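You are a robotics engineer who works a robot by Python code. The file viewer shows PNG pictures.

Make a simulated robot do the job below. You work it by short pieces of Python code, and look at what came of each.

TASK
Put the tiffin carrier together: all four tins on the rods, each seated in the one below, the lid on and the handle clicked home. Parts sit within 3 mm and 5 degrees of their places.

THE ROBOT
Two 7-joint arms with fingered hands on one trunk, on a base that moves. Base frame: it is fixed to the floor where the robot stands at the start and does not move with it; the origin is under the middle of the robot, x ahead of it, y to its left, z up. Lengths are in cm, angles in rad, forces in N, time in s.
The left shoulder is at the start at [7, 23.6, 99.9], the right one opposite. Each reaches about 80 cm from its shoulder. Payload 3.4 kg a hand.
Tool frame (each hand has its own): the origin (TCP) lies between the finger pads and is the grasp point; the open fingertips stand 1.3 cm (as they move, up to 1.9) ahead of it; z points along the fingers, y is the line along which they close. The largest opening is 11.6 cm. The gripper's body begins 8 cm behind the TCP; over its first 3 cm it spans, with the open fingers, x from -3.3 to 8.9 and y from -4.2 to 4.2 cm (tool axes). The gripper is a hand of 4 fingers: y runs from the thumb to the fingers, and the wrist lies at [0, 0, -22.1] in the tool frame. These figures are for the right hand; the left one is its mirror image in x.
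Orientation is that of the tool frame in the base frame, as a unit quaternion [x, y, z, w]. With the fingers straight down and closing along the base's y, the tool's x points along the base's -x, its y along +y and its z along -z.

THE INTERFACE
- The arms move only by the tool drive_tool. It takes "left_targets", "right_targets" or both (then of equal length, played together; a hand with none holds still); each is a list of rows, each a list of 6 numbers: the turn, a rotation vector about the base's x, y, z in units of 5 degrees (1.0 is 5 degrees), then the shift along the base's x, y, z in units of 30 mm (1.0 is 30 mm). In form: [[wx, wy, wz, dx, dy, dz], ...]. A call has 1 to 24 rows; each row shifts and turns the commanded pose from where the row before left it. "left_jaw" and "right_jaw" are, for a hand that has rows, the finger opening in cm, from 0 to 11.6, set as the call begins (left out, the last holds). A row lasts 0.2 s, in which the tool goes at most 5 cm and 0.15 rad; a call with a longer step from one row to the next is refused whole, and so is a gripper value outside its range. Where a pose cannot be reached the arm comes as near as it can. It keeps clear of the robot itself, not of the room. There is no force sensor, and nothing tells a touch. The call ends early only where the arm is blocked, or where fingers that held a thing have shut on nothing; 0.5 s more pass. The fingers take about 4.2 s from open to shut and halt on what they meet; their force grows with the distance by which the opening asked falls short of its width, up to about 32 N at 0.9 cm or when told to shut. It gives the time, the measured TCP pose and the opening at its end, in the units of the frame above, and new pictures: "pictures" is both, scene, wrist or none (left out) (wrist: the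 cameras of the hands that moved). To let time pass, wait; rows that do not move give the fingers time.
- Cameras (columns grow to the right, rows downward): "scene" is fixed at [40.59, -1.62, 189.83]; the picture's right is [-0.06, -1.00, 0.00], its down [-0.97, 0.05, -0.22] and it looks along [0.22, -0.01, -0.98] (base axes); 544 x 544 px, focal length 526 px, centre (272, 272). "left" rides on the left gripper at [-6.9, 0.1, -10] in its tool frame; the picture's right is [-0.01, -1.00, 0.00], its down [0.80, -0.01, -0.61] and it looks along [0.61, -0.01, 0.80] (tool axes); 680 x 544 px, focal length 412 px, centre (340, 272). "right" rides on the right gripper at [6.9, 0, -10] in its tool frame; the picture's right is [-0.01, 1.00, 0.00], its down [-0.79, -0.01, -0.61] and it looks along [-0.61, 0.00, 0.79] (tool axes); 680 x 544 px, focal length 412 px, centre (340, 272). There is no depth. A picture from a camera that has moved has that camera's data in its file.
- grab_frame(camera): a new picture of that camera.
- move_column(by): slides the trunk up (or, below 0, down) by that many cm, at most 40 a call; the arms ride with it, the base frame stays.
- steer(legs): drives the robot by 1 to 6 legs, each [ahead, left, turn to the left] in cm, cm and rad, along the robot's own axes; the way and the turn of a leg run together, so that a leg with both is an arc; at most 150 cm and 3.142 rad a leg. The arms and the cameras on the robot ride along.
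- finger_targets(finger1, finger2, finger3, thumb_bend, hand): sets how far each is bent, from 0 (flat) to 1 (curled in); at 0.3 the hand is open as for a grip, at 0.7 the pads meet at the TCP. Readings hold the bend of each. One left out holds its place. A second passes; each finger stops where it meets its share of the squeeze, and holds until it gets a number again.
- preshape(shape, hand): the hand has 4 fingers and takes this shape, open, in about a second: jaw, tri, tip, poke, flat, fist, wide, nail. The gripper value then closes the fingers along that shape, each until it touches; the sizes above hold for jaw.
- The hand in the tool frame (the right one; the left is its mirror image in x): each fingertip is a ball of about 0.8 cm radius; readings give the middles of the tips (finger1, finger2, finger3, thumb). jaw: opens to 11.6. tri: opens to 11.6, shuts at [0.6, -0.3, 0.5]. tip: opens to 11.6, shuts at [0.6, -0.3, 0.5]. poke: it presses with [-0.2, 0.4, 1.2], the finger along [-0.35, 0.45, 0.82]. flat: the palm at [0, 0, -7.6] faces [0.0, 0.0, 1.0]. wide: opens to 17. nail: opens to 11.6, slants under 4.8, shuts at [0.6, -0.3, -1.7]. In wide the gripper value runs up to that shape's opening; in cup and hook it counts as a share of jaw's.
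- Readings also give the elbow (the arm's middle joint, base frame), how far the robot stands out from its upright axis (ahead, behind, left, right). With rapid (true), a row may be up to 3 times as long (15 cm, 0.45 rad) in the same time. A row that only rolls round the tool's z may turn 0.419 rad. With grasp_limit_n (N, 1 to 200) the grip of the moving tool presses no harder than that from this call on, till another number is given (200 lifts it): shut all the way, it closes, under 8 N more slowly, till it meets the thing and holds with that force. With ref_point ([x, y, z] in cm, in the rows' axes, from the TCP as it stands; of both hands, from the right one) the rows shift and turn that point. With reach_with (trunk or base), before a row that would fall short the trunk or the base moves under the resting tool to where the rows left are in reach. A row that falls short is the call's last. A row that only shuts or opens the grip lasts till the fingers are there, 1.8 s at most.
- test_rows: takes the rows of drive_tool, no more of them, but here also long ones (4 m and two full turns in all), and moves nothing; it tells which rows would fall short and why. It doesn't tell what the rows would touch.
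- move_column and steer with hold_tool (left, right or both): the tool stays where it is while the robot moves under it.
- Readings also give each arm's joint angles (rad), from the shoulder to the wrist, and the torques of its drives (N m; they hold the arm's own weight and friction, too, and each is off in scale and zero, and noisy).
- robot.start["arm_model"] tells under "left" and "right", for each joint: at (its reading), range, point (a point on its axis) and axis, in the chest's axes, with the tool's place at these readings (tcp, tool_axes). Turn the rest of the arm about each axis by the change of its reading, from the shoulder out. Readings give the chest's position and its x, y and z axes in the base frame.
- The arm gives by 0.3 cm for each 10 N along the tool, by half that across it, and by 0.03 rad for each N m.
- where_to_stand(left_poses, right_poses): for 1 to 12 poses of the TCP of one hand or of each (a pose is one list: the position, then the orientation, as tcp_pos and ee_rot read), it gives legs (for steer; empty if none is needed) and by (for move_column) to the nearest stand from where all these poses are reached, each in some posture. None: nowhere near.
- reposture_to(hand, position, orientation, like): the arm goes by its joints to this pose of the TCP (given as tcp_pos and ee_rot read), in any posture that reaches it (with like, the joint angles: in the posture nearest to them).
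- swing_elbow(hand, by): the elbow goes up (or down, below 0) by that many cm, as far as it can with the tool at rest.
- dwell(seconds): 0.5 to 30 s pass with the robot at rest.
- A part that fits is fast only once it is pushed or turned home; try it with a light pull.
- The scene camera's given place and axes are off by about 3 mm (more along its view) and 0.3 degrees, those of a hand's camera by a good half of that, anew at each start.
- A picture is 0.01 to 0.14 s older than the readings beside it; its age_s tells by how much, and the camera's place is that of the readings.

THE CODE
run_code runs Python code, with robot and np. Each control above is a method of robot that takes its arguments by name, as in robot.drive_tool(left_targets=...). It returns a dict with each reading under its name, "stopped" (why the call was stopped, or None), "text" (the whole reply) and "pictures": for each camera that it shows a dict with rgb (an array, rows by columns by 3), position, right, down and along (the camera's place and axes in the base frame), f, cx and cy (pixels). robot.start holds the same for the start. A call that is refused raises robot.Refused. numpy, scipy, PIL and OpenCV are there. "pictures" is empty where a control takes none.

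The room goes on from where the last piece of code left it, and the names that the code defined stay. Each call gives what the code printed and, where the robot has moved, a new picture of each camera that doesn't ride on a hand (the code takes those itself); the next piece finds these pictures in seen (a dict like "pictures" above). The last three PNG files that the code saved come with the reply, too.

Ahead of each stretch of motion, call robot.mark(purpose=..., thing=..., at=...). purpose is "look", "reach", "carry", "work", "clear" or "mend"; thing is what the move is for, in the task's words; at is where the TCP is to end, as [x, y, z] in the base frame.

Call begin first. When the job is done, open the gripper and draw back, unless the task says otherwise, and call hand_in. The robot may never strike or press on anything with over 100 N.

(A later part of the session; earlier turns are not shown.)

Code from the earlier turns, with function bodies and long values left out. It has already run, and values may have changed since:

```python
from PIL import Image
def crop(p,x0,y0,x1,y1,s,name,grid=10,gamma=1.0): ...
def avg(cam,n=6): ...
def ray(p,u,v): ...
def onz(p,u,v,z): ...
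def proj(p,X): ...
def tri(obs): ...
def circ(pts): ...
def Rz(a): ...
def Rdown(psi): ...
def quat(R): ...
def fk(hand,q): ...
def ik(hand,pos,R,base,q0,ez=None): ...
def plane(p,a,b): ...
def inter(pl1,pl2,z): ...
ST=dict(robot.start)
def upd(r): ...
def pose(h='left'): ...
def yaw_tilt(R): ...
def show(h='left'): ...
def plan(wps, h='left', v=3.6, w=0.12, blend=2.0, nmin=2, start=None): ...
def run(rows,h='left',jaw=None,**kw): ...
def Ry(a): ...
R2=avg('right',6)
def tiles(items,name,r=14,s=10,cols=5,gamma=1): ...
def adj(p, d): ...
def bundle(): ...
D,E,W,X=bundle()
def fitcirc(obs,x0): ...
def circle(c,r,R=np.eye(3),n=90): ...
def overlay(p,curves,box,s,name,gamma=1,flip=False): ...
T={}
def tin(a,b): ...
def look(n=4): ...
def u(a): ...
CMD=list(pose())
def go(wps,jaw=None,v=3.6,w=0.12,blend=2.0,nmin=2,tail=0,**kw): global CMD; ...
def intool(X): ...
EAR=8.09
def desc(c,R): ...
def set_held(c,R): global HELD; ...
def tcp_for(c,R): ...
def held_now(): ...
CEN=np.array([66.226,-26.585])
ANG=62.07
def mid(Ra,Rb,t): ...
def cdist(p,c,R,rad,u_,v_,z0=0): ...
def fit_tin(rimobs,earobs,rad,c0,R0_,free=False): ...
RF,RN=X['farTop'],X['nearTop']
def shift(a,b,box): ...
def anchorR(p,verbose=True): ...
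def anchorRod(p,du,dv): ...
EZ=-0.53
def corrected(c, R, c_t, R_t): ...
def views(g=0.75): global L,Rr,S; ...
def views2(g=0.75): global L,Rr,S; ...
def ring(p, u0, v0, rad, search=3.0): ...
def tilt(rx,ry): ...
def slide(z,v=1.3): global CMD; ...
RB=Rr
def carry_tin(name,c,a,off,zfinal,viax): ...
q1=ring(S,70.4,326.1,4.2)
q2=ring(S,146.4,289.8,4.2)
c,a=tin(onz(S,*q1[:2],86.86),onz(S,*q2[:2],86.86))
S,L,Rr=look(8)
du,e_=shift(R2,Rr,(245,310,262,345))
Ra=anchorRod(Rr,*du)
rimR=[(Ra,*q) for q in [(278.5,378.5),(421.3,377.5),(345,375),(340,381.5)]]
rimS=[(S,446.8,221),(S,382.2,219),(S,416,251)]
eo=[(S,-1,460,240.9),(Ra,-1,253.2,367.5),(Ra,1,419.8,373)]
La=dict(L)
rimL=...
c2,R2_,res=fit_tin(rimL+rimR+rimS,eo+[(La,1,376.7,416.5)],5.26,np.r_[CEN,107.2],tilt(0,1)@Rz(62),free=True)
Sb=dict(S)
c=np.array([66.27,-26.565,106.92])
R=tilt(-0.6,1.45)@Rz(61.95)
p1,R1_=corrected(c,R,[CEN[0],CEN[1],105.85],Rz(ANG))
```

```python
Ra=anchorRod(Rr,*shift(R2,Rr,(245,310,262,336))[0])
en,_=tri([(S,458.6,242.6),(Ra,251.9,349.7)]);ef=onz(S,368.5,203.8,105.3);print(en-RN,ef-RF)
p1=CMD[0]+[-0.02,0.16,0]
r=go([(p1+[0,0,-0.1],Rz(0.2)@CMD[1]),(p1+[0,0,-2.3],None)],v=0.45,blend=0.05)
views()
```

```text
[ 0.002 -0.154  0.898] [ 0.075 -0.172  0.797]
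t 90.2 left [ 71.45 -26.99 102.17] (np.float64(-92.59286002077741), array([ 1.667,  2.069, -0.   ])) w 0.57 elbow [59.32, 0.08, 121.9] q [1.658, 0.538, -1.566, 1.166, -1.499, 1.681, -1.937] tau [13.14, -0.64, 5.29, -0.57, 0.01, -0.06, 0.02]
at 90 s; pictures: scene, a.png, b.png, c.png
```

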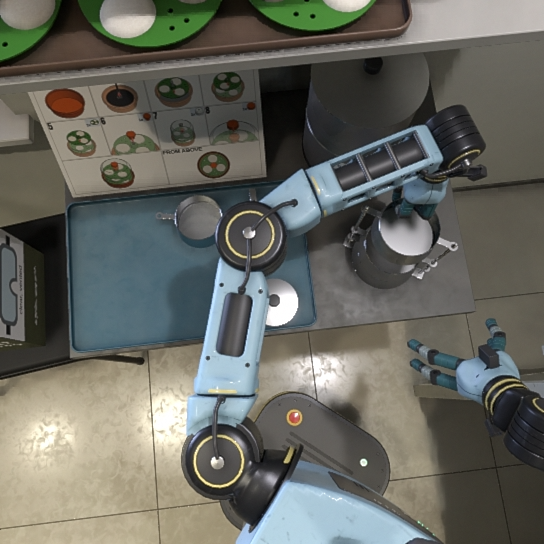

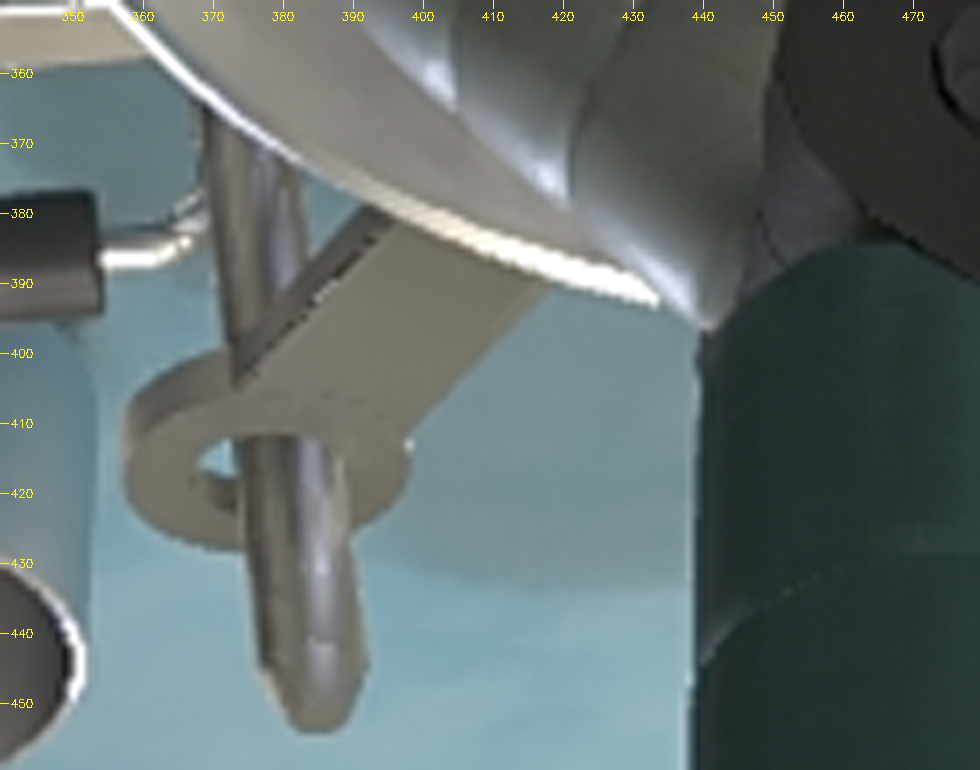

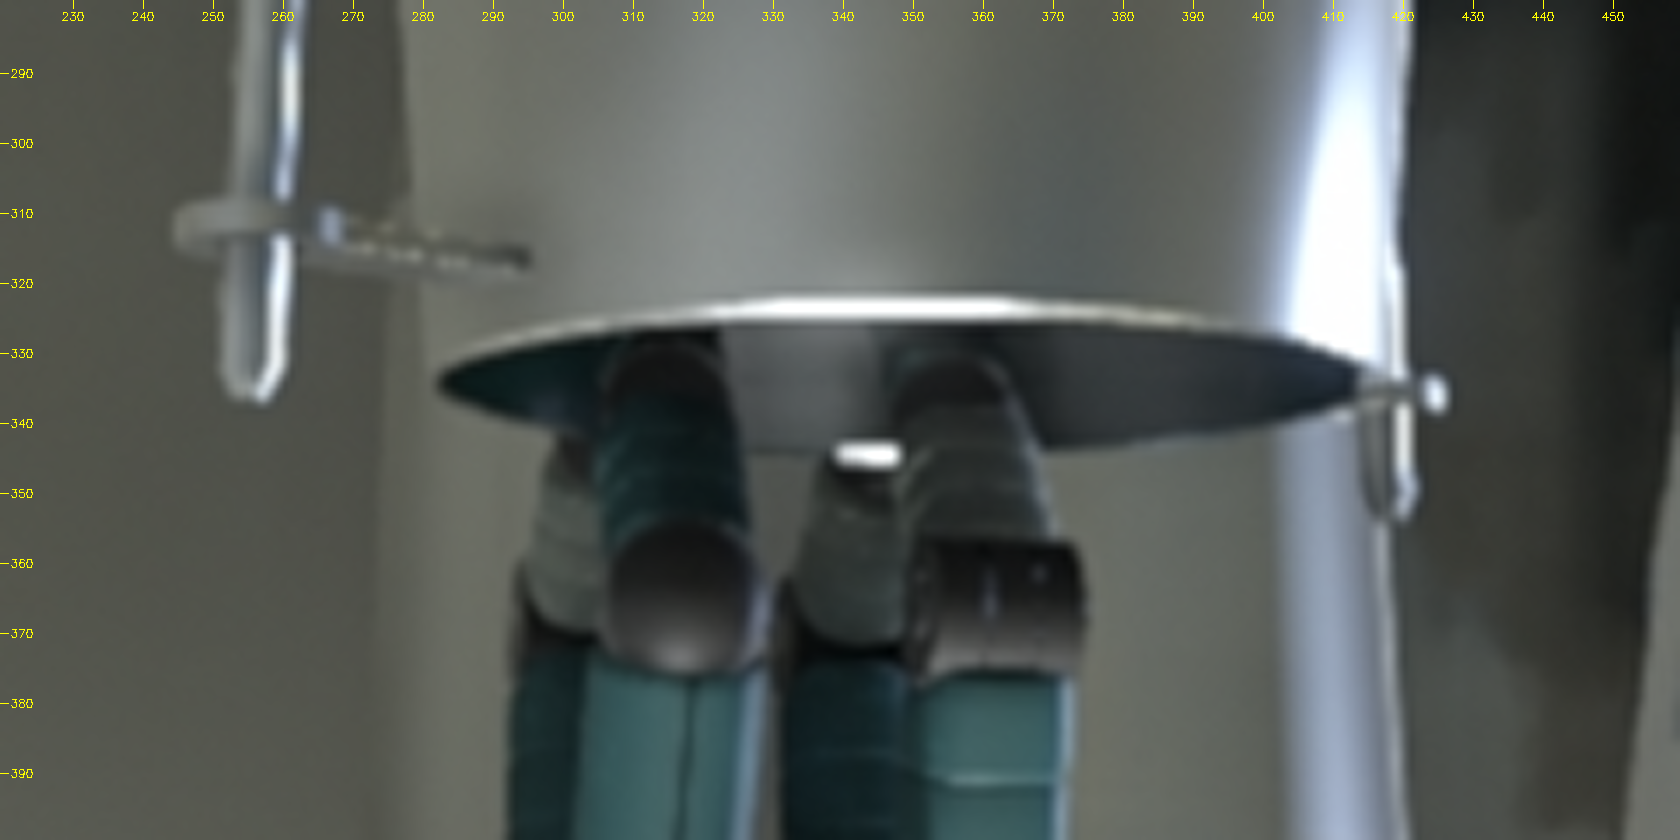

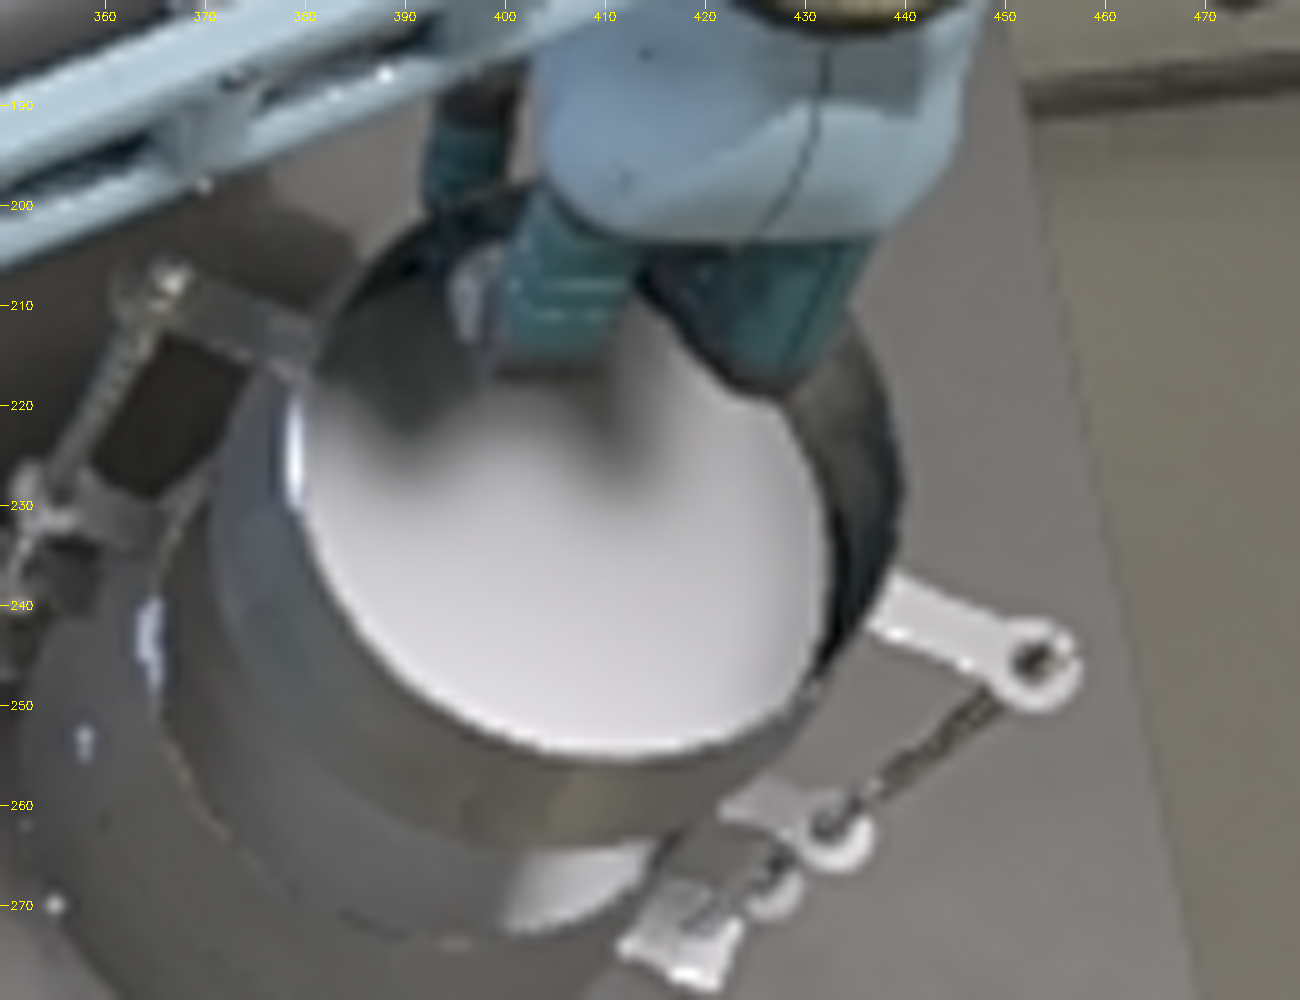

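```python
def slide(z,v=1.3,dxy=(0,0)):
    global CMD
    dz=CMD[0][2]-z;end=[0.8,0.5,0.35,0.25,0.15];first=[0.5,0.9];rest=dz-sum(end)-sum(first)
    if rest>0.5:
        n=int(np.ceil(rest/v));steps=first+[rest/n]*n+end
    else:
        steps=np.array([0.4,0.7]+end);steps=list(steps*dz/steps.sum())
    rows=[[0,0,0,0,0,-s_/3] for s_ in steps];rows[0][3]=dxy[0]/3;rows[0][4]=dxy[1]/3
    r=run(rows)
    CMD=list(pose()) if r['stopped'] else [np.r_[CMD[0][:2]+dxy,z],CMD[1]]
slide(94.9,dxy=(-0.1,-0.03));CMD_C=[CMD[0].copy(),CMD[1].copy()];views2()
```

```text
t 92.6 left [ 71.27 -27.33  95.19] (np.float64(-92.59286002077741), array([ 1.426,  2.155, -0.   ])) w 0.57 elbow [59.97, -0.01, 119.48] q [1.566, 0.543, -1.644, 1.18, -1.522, 1.532, -1.936] tau [10.6, -0.85, 3.54, -0.26, 0.27, 0.22, -0.02]
at 93 s; pictures: scene, a.png, b.png, c.png
```

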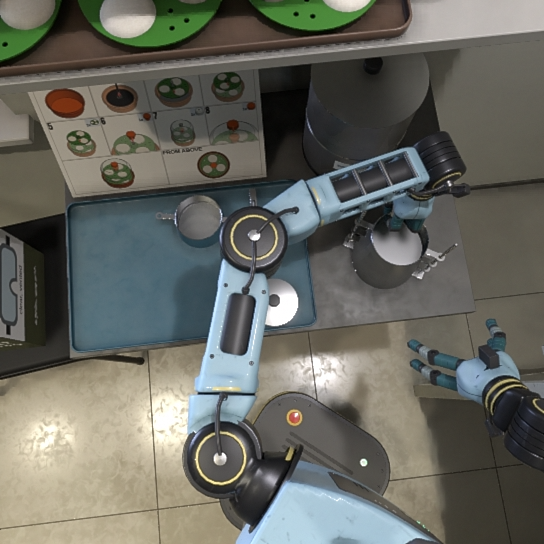

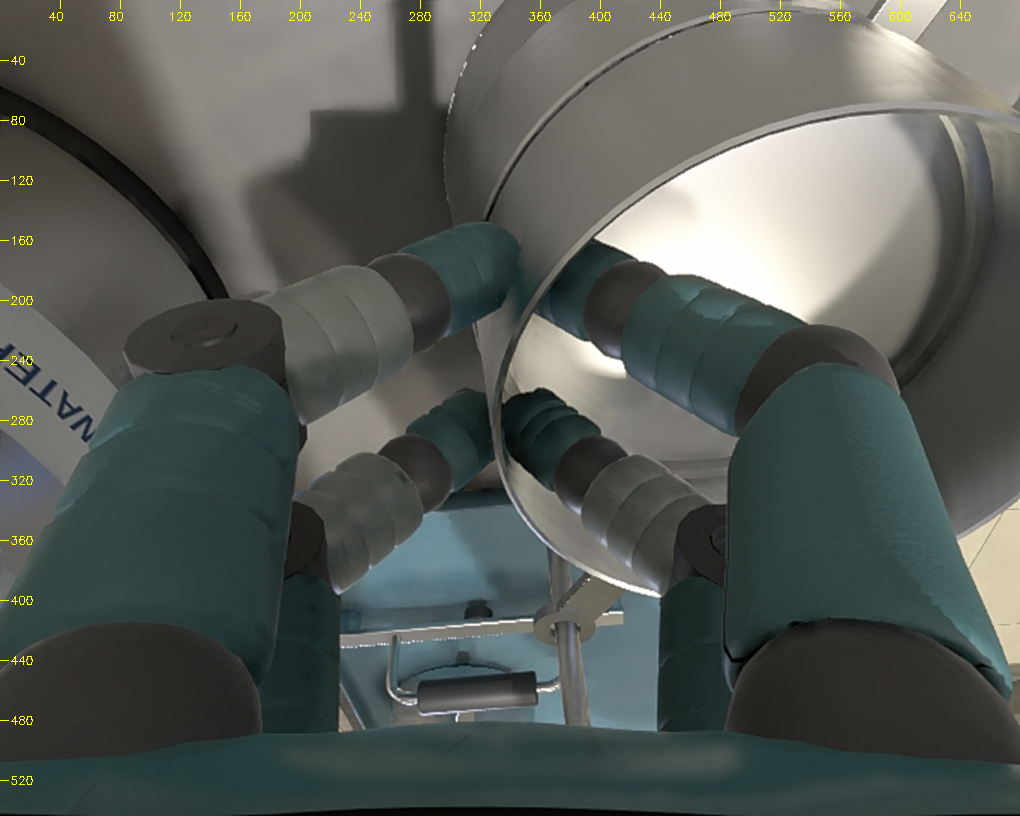

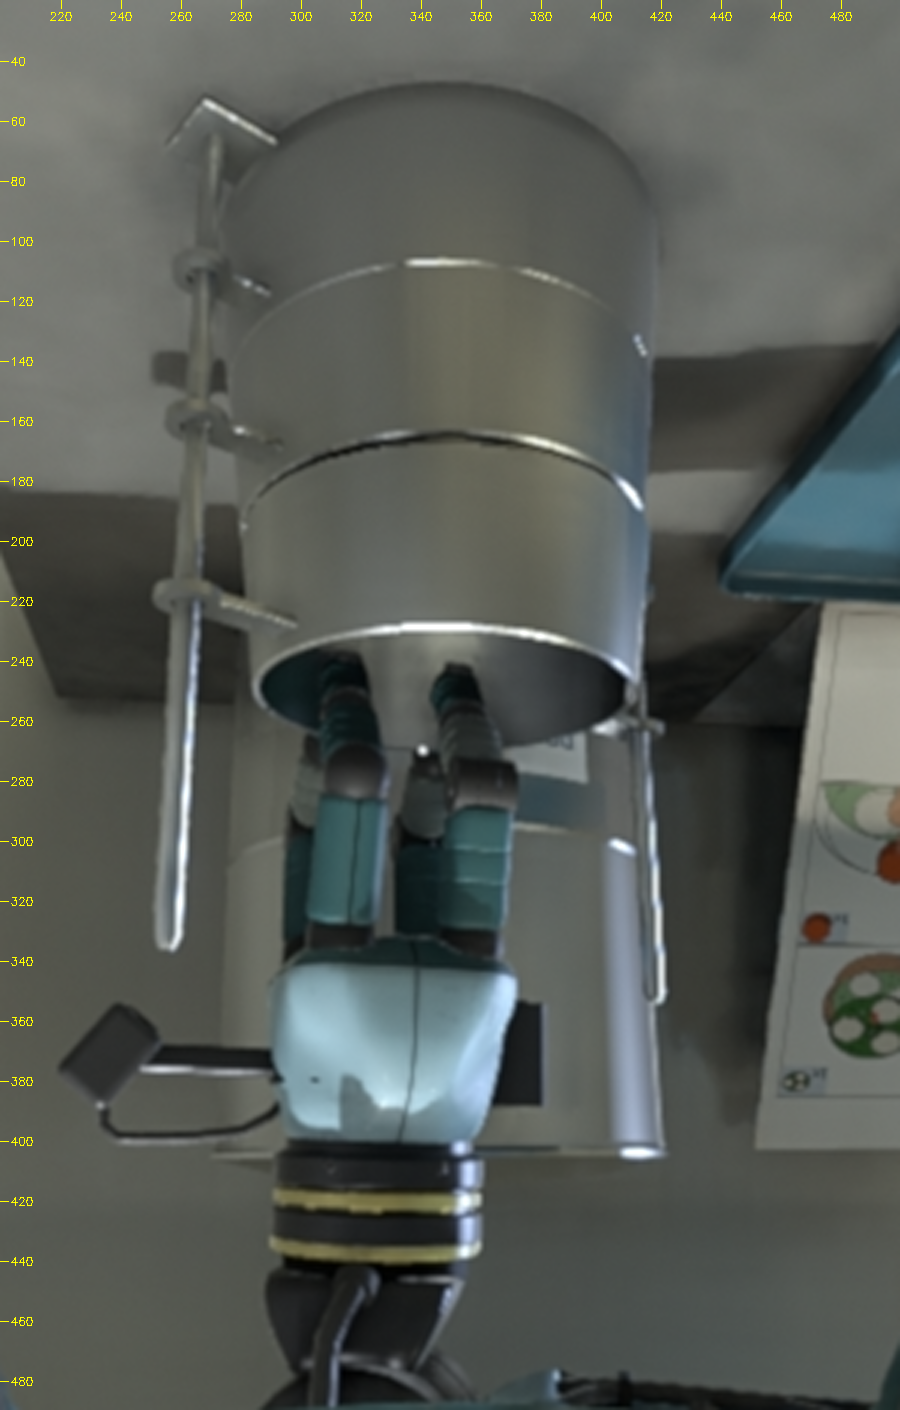

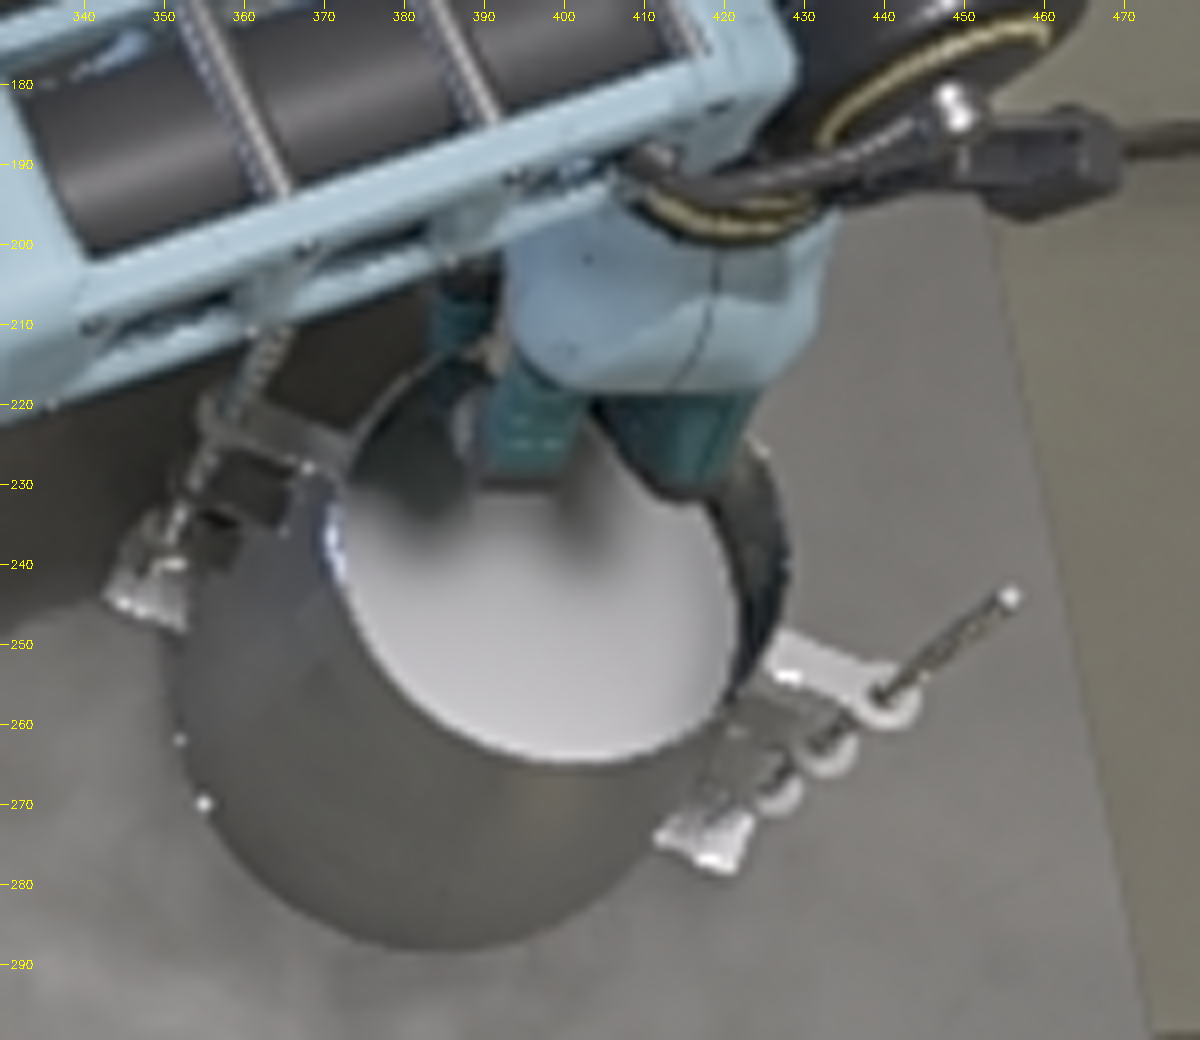

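```python
S,L,Rr=look(10)
a1=crop(Rr,245,90,435,280,5,None);a2=crop(RB,245,90,435,280,5,None)
Image.fromarray(np.hstack([a1,a2])).save('b.png');crop(L,280,0,680,300,4,'a.png',grid=20,gamma=.8)
print(shift(RB,Rr,(245,310,262,345)),shift(RB,Rr,(252,150,262,168)),shift(RB,Rr,(255,100,264,118)),shift(RB,Rr,(320,98,380,112)),shift(RB,Rr,(252,45,290,72)))
```

```text
(array([ 0.108, -0.179]), np.float64(0.1035079519399628)) (array([0.519, 0.132]), np.float64(0.2587174133405905)) (array([-0.079, -0.141]), np.float64(0.17394401094541778)) (array([0.101, 0.004]), np.float64(0.2679911950303153)) (array([0.051, 0.068]), np.float64(0.23143065448665592))
at 93 s; pictures: b.png, a.png
```

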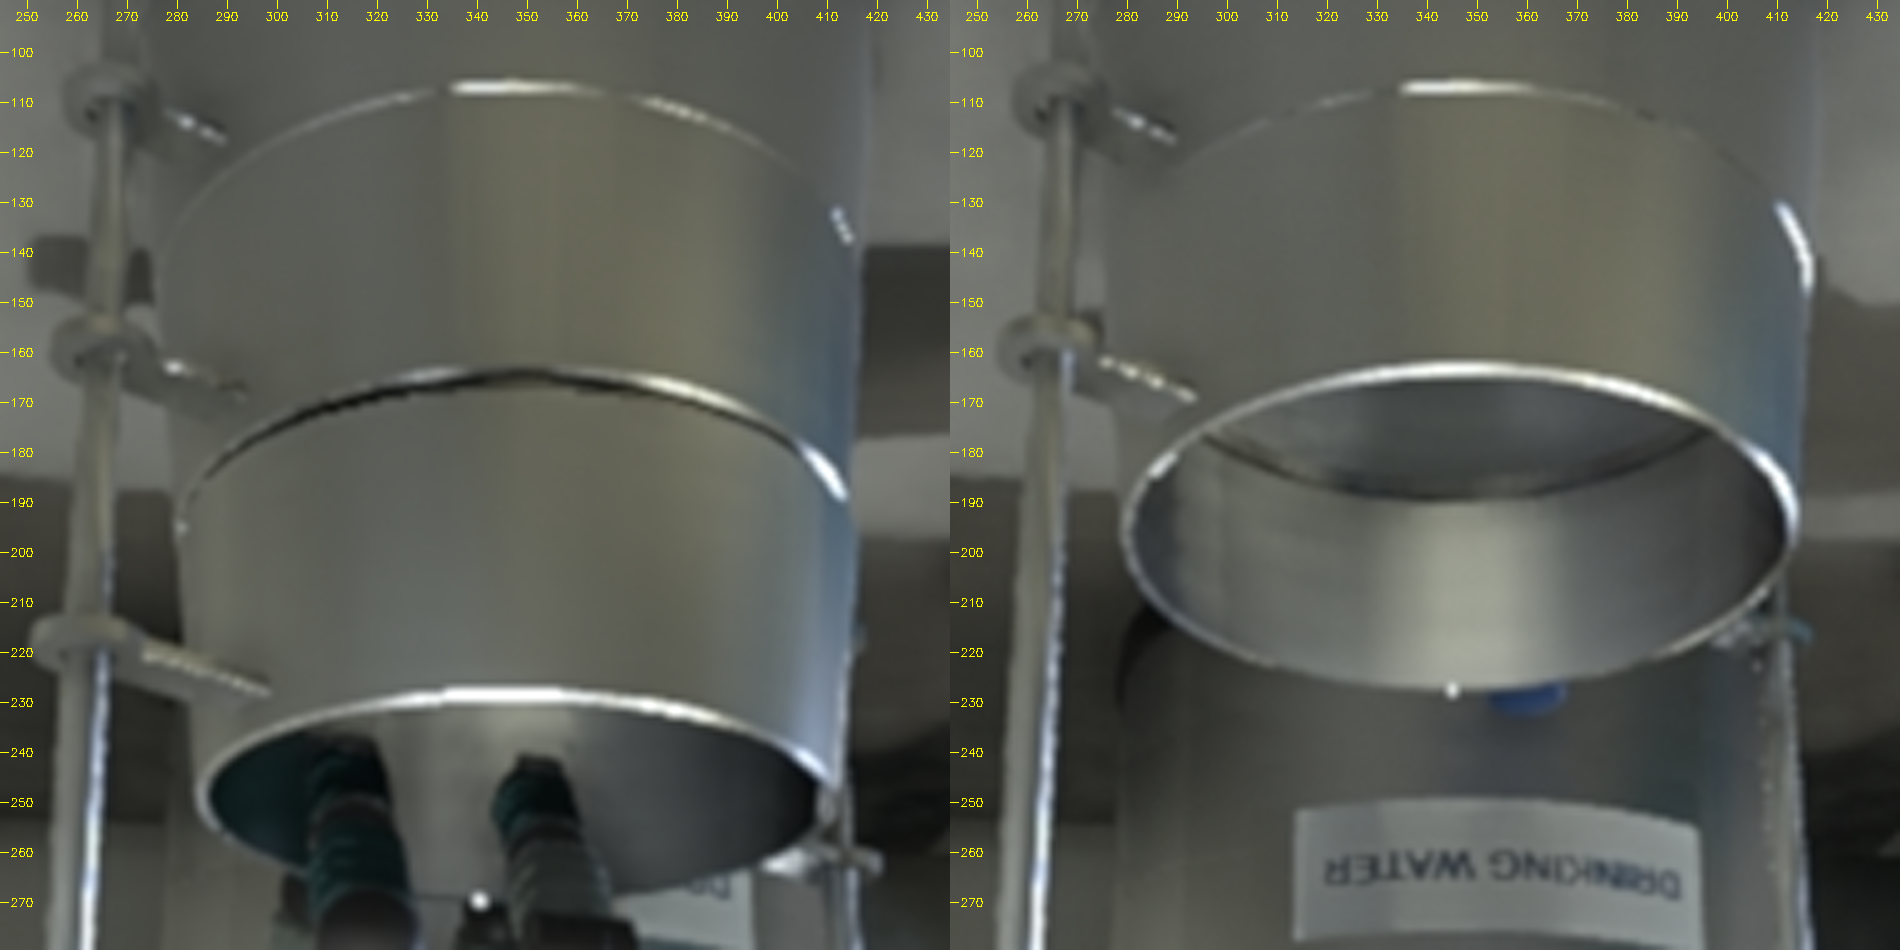

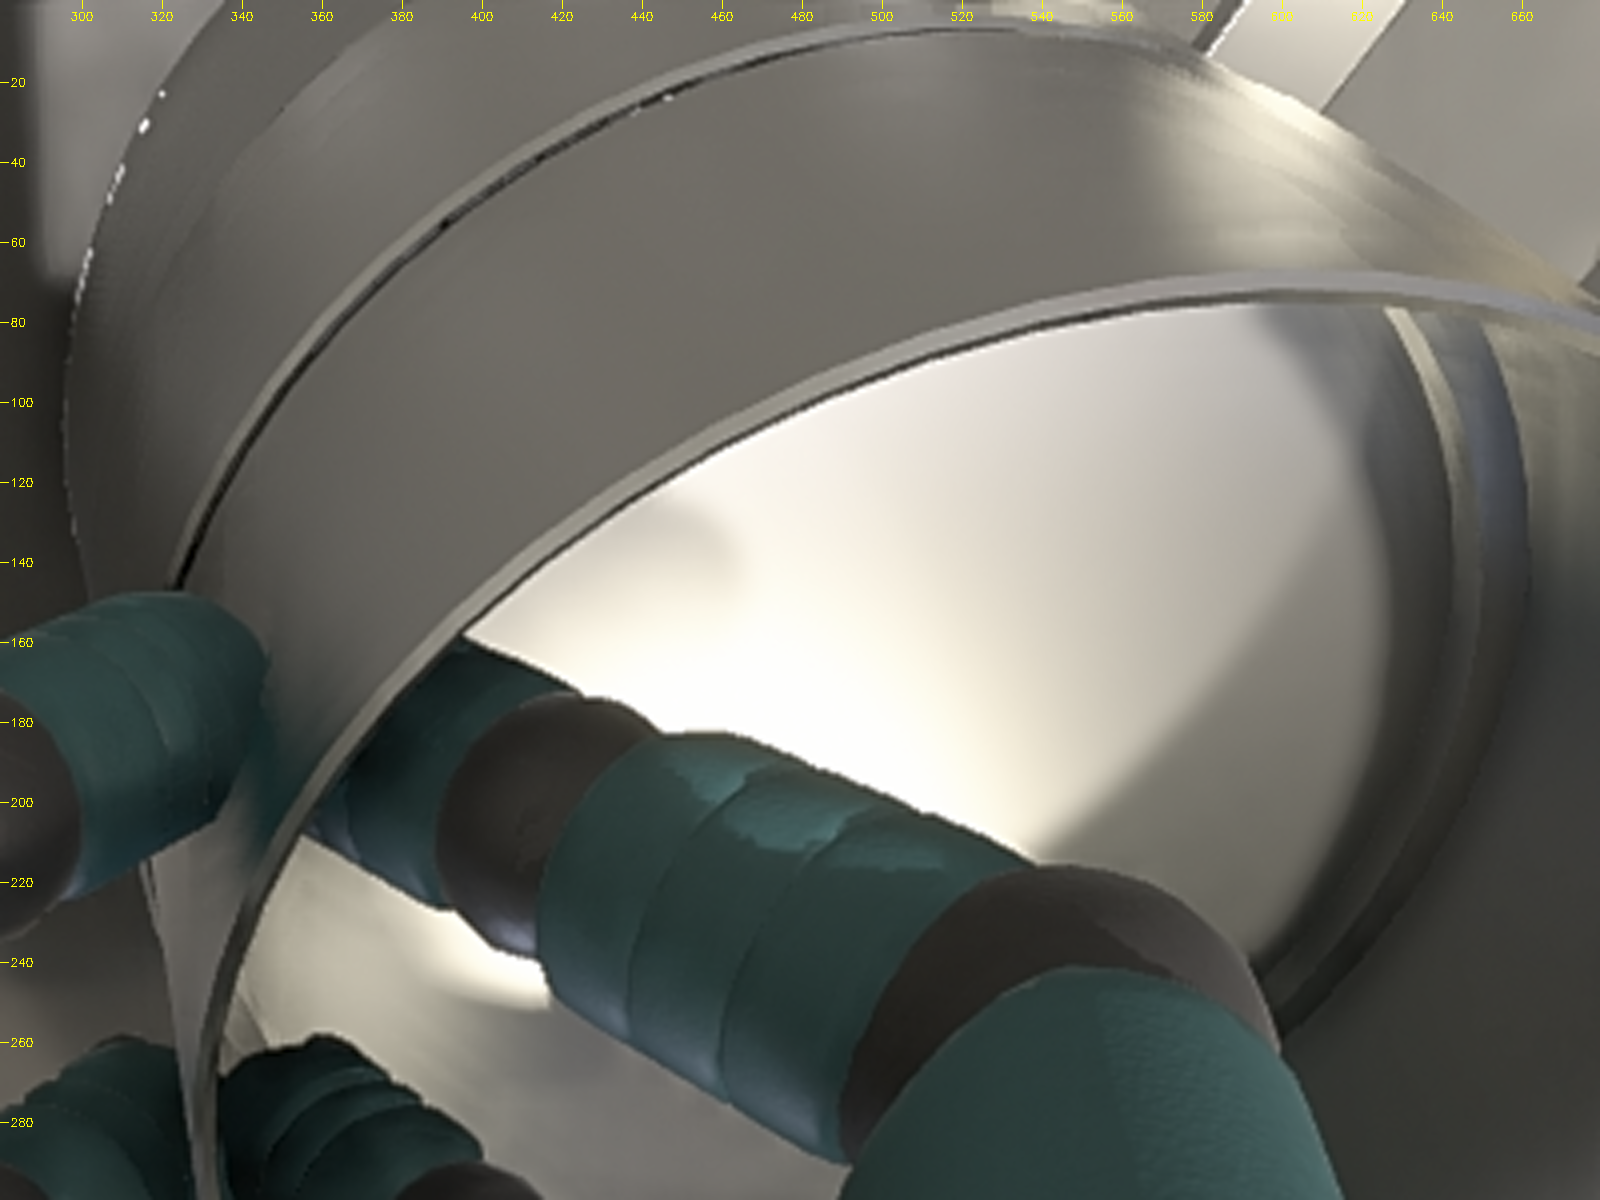

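```python
Ra=anchorRod(Rr,0.7,0)
cB,RB_,res=fit_tin([(Ra,*q) for q in [(278.7,197),(414.2,194),(347,161.8),(345,227.5),(300,172.5),(395,171.3)]]+[(S,363.6,244),(S,424.5,246),(S,396,274.4)],[(Ra,-1,264,160),(S,-1,433,262.2)],5.8,np.r_[CEN,91.8],Rz(62));print(desc(cB,RB_),res.round(1))
q=ring(S,440.3,256.3,4.4,1.5);print(q)
cC,RC_,res=fit_tin([(Ra,*q) for q in [(283.6,249),(412.5,249),(348,226.8),(340,269.3),(300,234.5),(395,233.5)]]+[(S,370,237),(S,428.3,240),(S,401,265.3)],[(Ra,-1,261.7,219.5),(S,-1,440.3,256.3),(Ra,1,412,262.7)],5.3,np.r_[CEN,96.5],Rz(62));print(desc(cC,RC_),res.round(1),'foot',cC+RC_@[0,0,-4.8])
```

```text
(array([ 66.196, -26.67 ,  91.87 ]), np.float64(62.42), array([0.377, 0.071, 0.001])) [ 0.5 -0.5 -0.1  0.1 -1.9 -0.1  2.5  0.1  0.7 -0.3  2.2 -0.7  0.5  0.1  0.   0.1  0.2 -0.1]
(np.float64(440.0), np.float64(256.5), np.float64(134.1))
(array([ 66.286, -26.583,  96.575]), np.float64(61.65), array([-0.058,  2.343, -0.021])) [ 0.4  0.3 -0.1  1.3 -0.6 -0.6  3.  -1.2 -0.1  0.9  1.8 -0.5 -0.3  0.2  0.7 -0.   0.4 -0.1  0.1 -0.3] foot [ 66.089 -26.588  91.779]
at 93 s; pictures: none, as the robot has not moved
```

```python
p1=CMD[0]+[0.1,-0.12,0.05]
robot.mark(purpose='carry',thing='third tin',at=p1.tolist())
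r=go([(p1,tilt(0,-1.3)@CMD[1])],v=0.4,nmin=4)
S,L,Rr=look(6);crop(Rr,245,90,435,280,5,'b.png');crop(L,280,0,680,300,3,'a.png',grid=20,gamma=.8)
```

```text
t 94.0 left [ 71.4  -27.29  95.12] (np.float64(-92.59286002077742), array([1.473, 0.615, 0.   ])) w 0.53 elbow [59.73, 0.44, 119.69] q [1.569, 0.546, -1.649, 1.201, -1.541, 1.522, -1.916] tau [12.46, 0.02, 4.63, 0.27, -0.2, -0.19, 0.05]
at 94 s; pictures: scene, b.png, a.png
```

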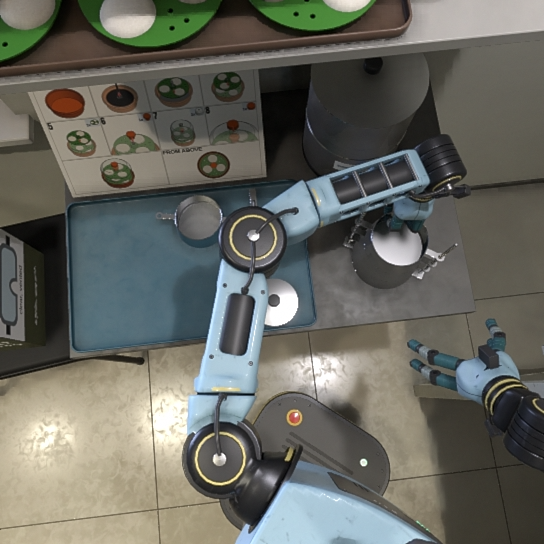

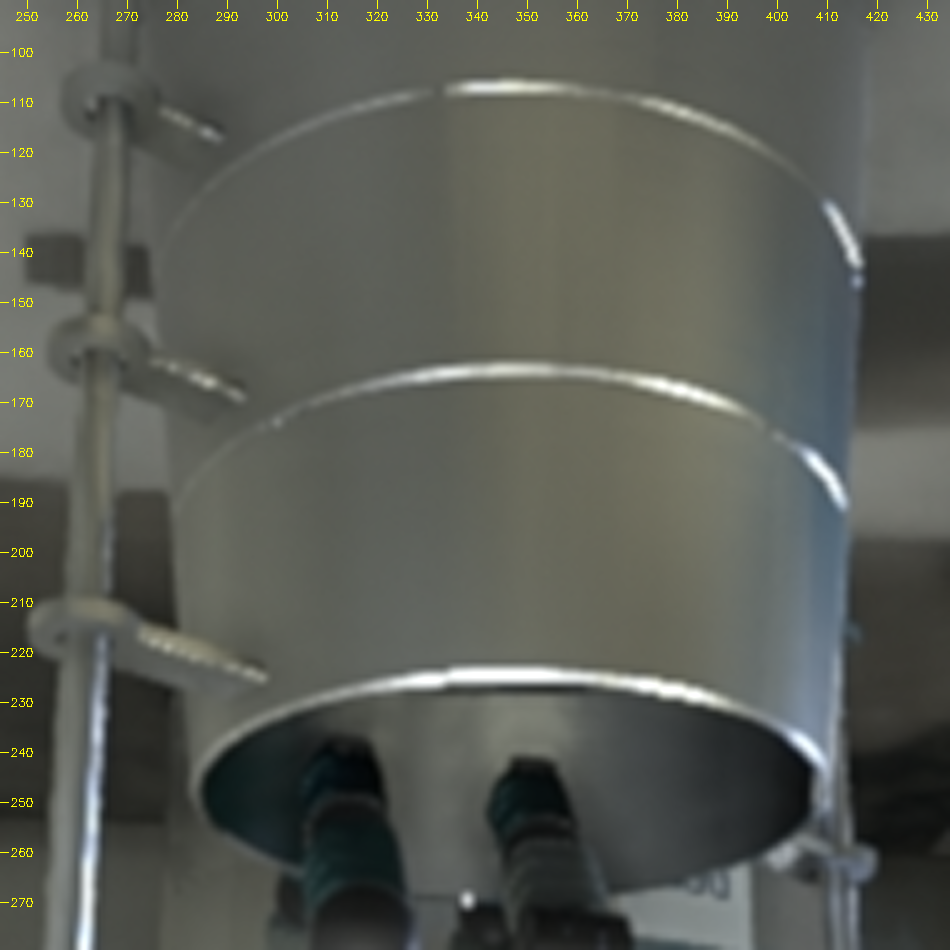

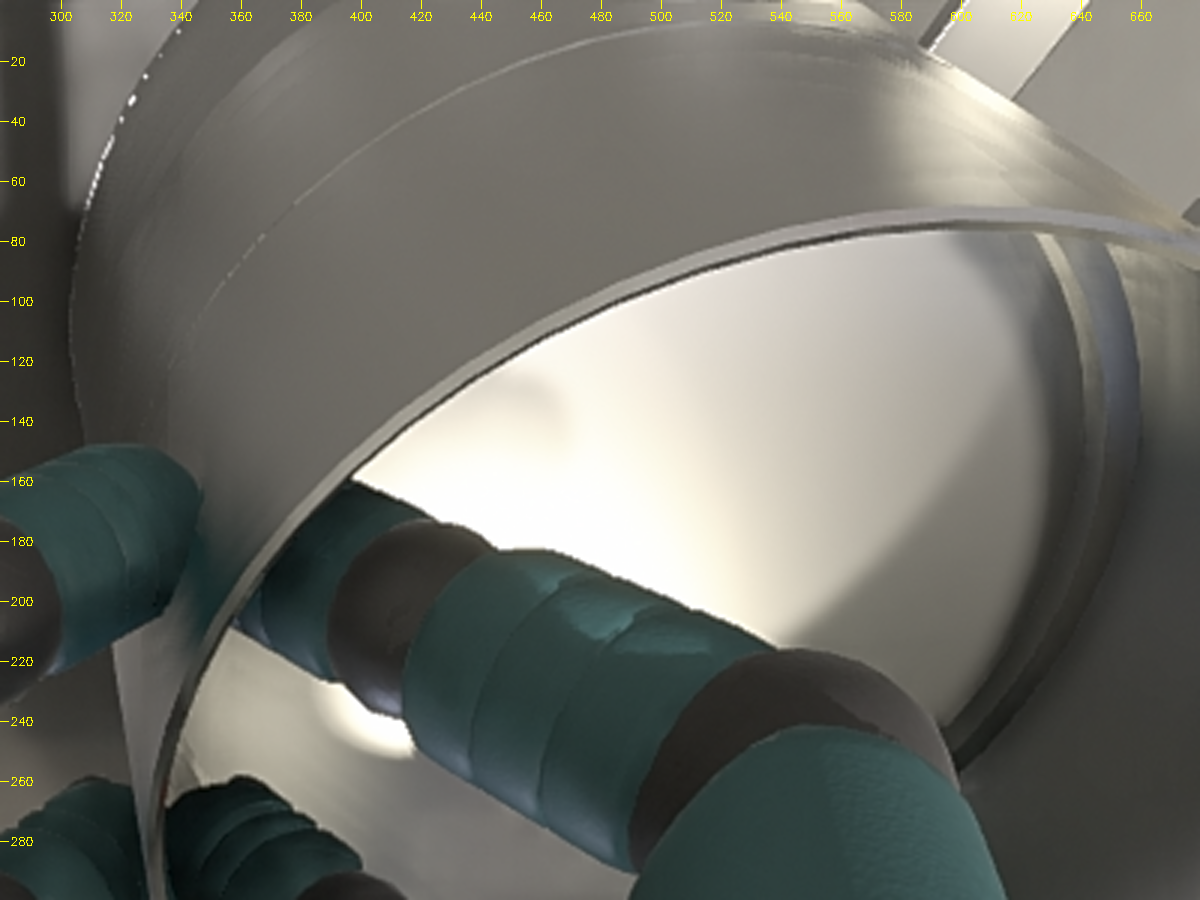

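```python
robot.mark(purpose='clear',thing='third tin',at=[CMD[0][0],CMD[0][1],107.6])
r=run([[0]*6],jaw=3.6)
r=go([([CMD[0][0],CMD[0][1],107.6],None)],v=3.8)
S,L,Rr=look();crop(Rr,200,20,500,370,4,'b.png',grid=20);RC=Rr;SC=S;LC=L
c,a=T['D'];th=a-65;g=np.r_[c[:2],85.95]+4.5*u(th);print(g,th-90)
Rg=Rdown(th-90)
wps=[([73,-12,107.4],mid(CMD[1],Rg,.3)),([g[0]-0.4,g[1]-1.5,94],Rg),([g[0],g[1],90.3],None)]
rows=plan(wps+[(g,None)],start=CMD,v=4.2);print(len(rows));t=robot.test_rows(left_targets=rows)['text'];print(t)
if 'fall short' not in t:
    robot.mark(purpose='reach',thing='smallest tin',at=g.tolist())
    r=go(wps,v=4.2)
    S,L,Rr=look();overlay(L,[circle([*c[:2],87.42],4.8)],(0,0,680,544),2,'a.png')
```

```text
t 95.2 left [ 71.45 -27.32  95.04] (np.float64(-92.51363662450373), array([ 1.394,  0.699, -0.   ])) w 3.65 elbow [59.73, 0.44, 119.69] q [1.569, 0.548, -1.651, 1.201, -1.541, 1.522, -1.918] tau [13.59, -0.47, 5.3, -0.42, 0.09, 0.0, 0.02]
t 96.8 left [ 71.47 -27.32 107.59] (np.float64(-92.59286002077741), array([ 1.314,  0.781, -0.   ])) w 3.62 elbow [59.24, -0.35, 124.43] q [1.761, 0.513, -1.562, 1.133, -1.461, 1.759, -1.941] tau [13.56, -1.37, 5.45, -0.55, 0.03, 0.09, 0.03]
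[79.792 12.916 85.95 ] -71.83463436206
14
every row is in reach
left fingertips at the last pose, as now bent (base frame): [[82.9, 12.0, 85.5], [81.7, 15.6, 85.5], [76.7, 13.9, 85.5], [77.9, 10.4, 85.6]]
t 100.6 left [79.77 13.09 90.35] (np.float64(-71.8610378662573), array([ 0.093, -0.067, -0.   ])) w 3.62 elbow [51.99, 24.63, 118.98] q [1.471, 1.503, -1.693, 1.384, -1.541, 1.349, -2.332] tau [6.04, 0.7, 5.92, -0.35, 0.08, 0.04, 0.16]
at 101 s; pictures: scene, b.png, a.png
```

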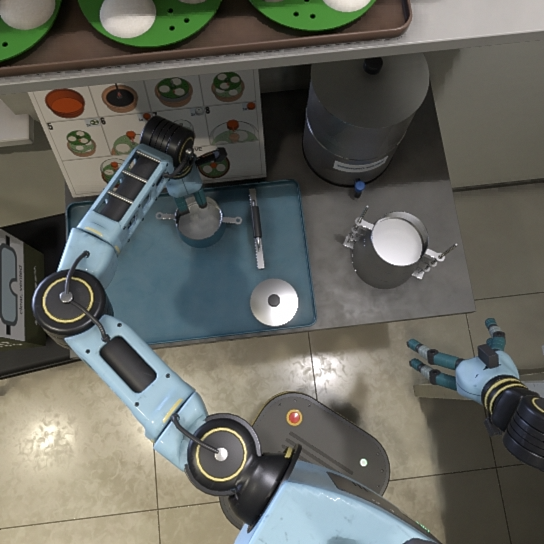

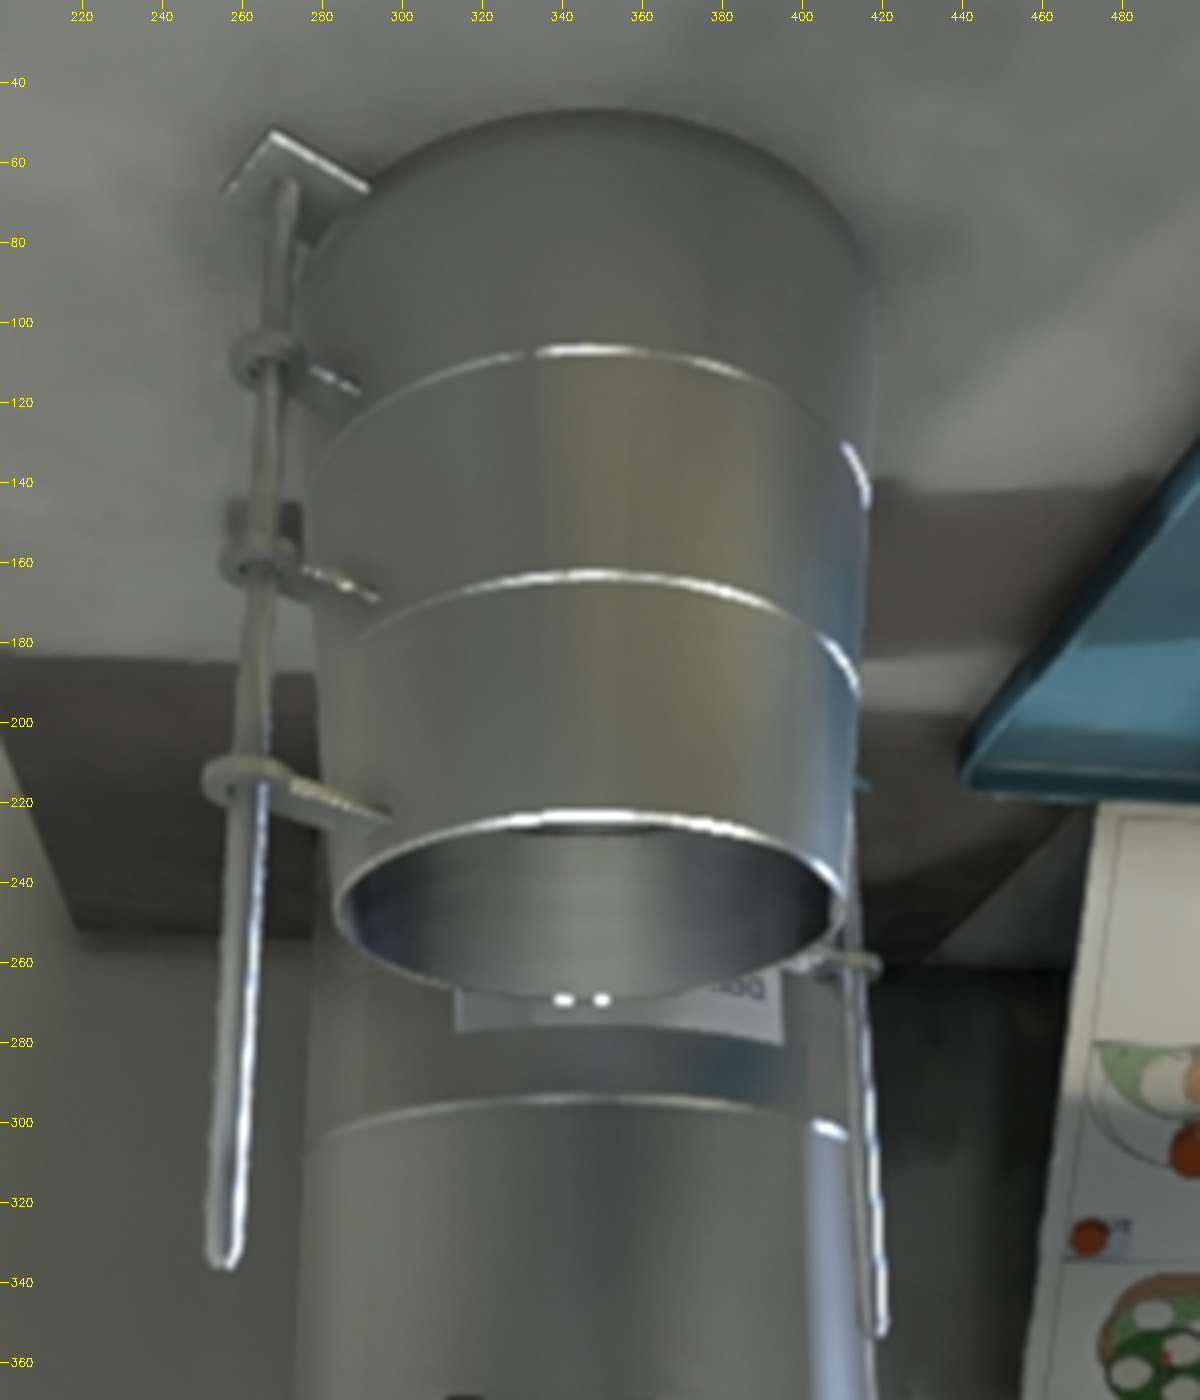

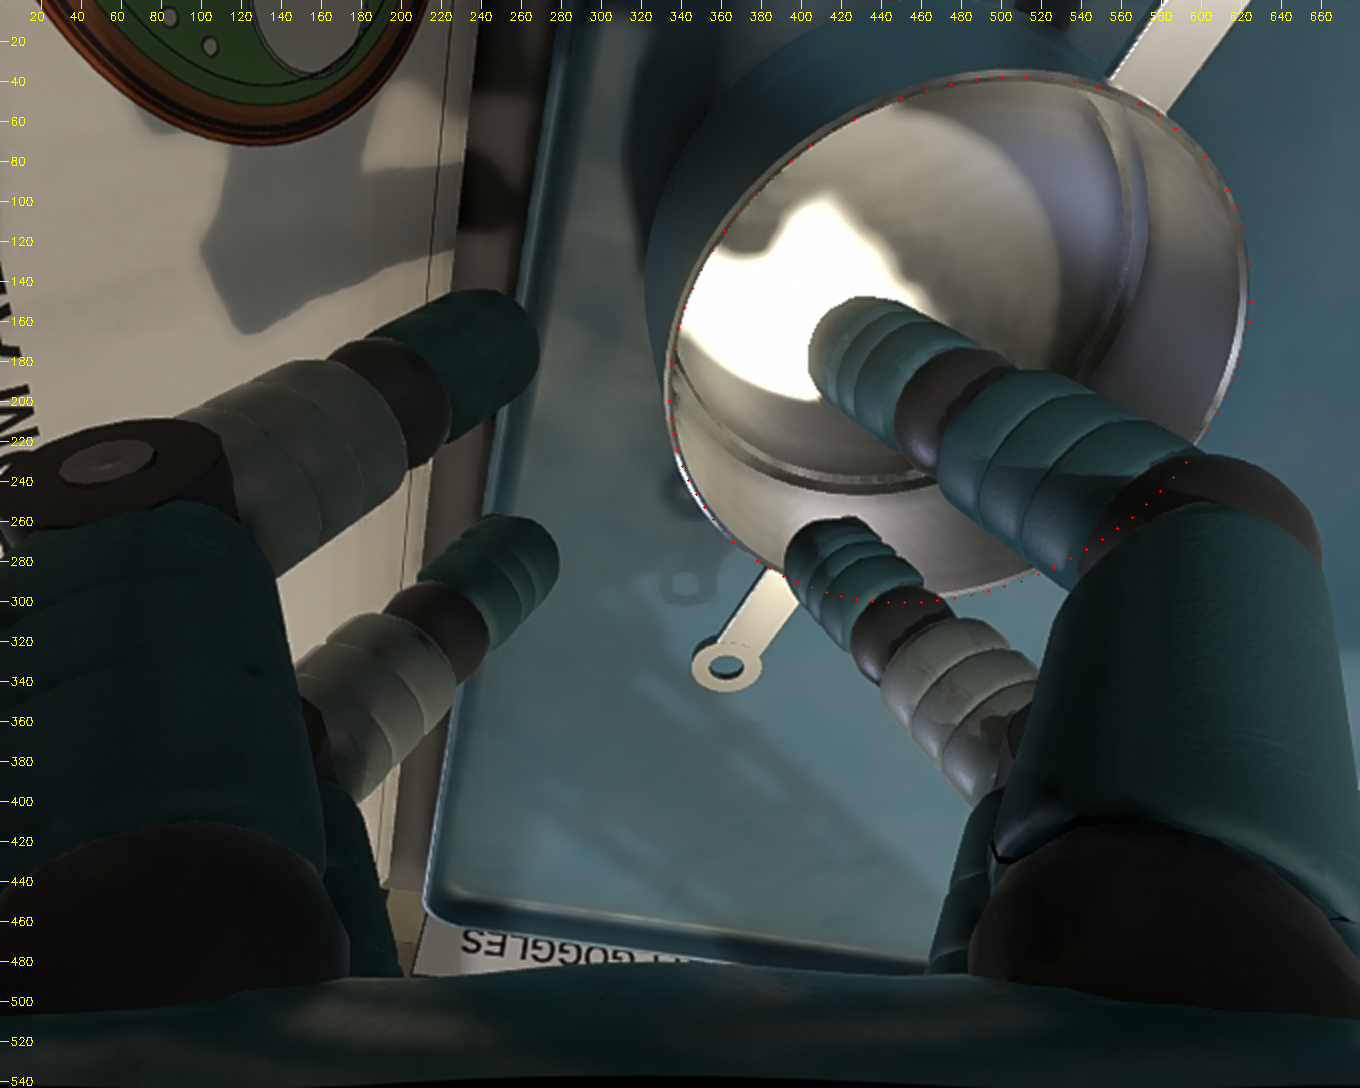

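```python
r=go([(g,None)],v=2)
S=adj(avg('scene',3),D['S']);q=ring(S,237.7,220,4.1);print(q)
if np.hypot(q[0]-237.7,q[1]-220)<1 and q[2]>15:
    r=run([[0]*6],jaw=0);print(ST['left_fingertips'])
S,L,Rr=look();crop(L,0,0,680,544,2,'a.png',grid=20)
q1=ring(S,158.9,215.3,4.1);q2=ring(S,237.7,220,4.1);print(q1,q2)
tiles([(S,*q1[:2]),(S,*q2[:2])],'b.png',cols=2)
```

```text
t 102.0 left [79.8  12.93 85.91] (np.float64(-71.8610378662573), array([ 0.093, -0.067, -0.   ])) w 3.62 elbow [53.16, 23.34, 118.17] q [1.382, 1.456, -1.733, 1.332, -1.511, 1.223, -2.342] tau [6.34, 2.16, 5.08, -0.66, 0.05, -0.1, 0.1]
(np.float64(237.5), np.float64(219.9), np.float64(85.7))
t 103.8 left [79.83 12.97 85.84] (np.float64(-72.02105080439868), array([ 0.185, -0.135,  0.   ])) w 0.2 elbow [53.16, 23.34, 118.17] q [1.381, 1.456, -1.733, 1.333, -1.513, 1.222, -2.34] tau [6.81, 2.49, 5.57, 0.16, 0.11, -0.12, 0.18]
[[-1.92, 0.78, 0.35], [1.96, 0.6, 0.46], [1.96, -0.69, 0.45], [-1.77, -0.62, 0.32]]
(np.float64(159.7), np.float64(214.8), np.float64(27.4)) (np.float64(236.8), np.float64(219.6), np.float64(77.9))
at 104 s; pictures: scene, a.png, b.png
```

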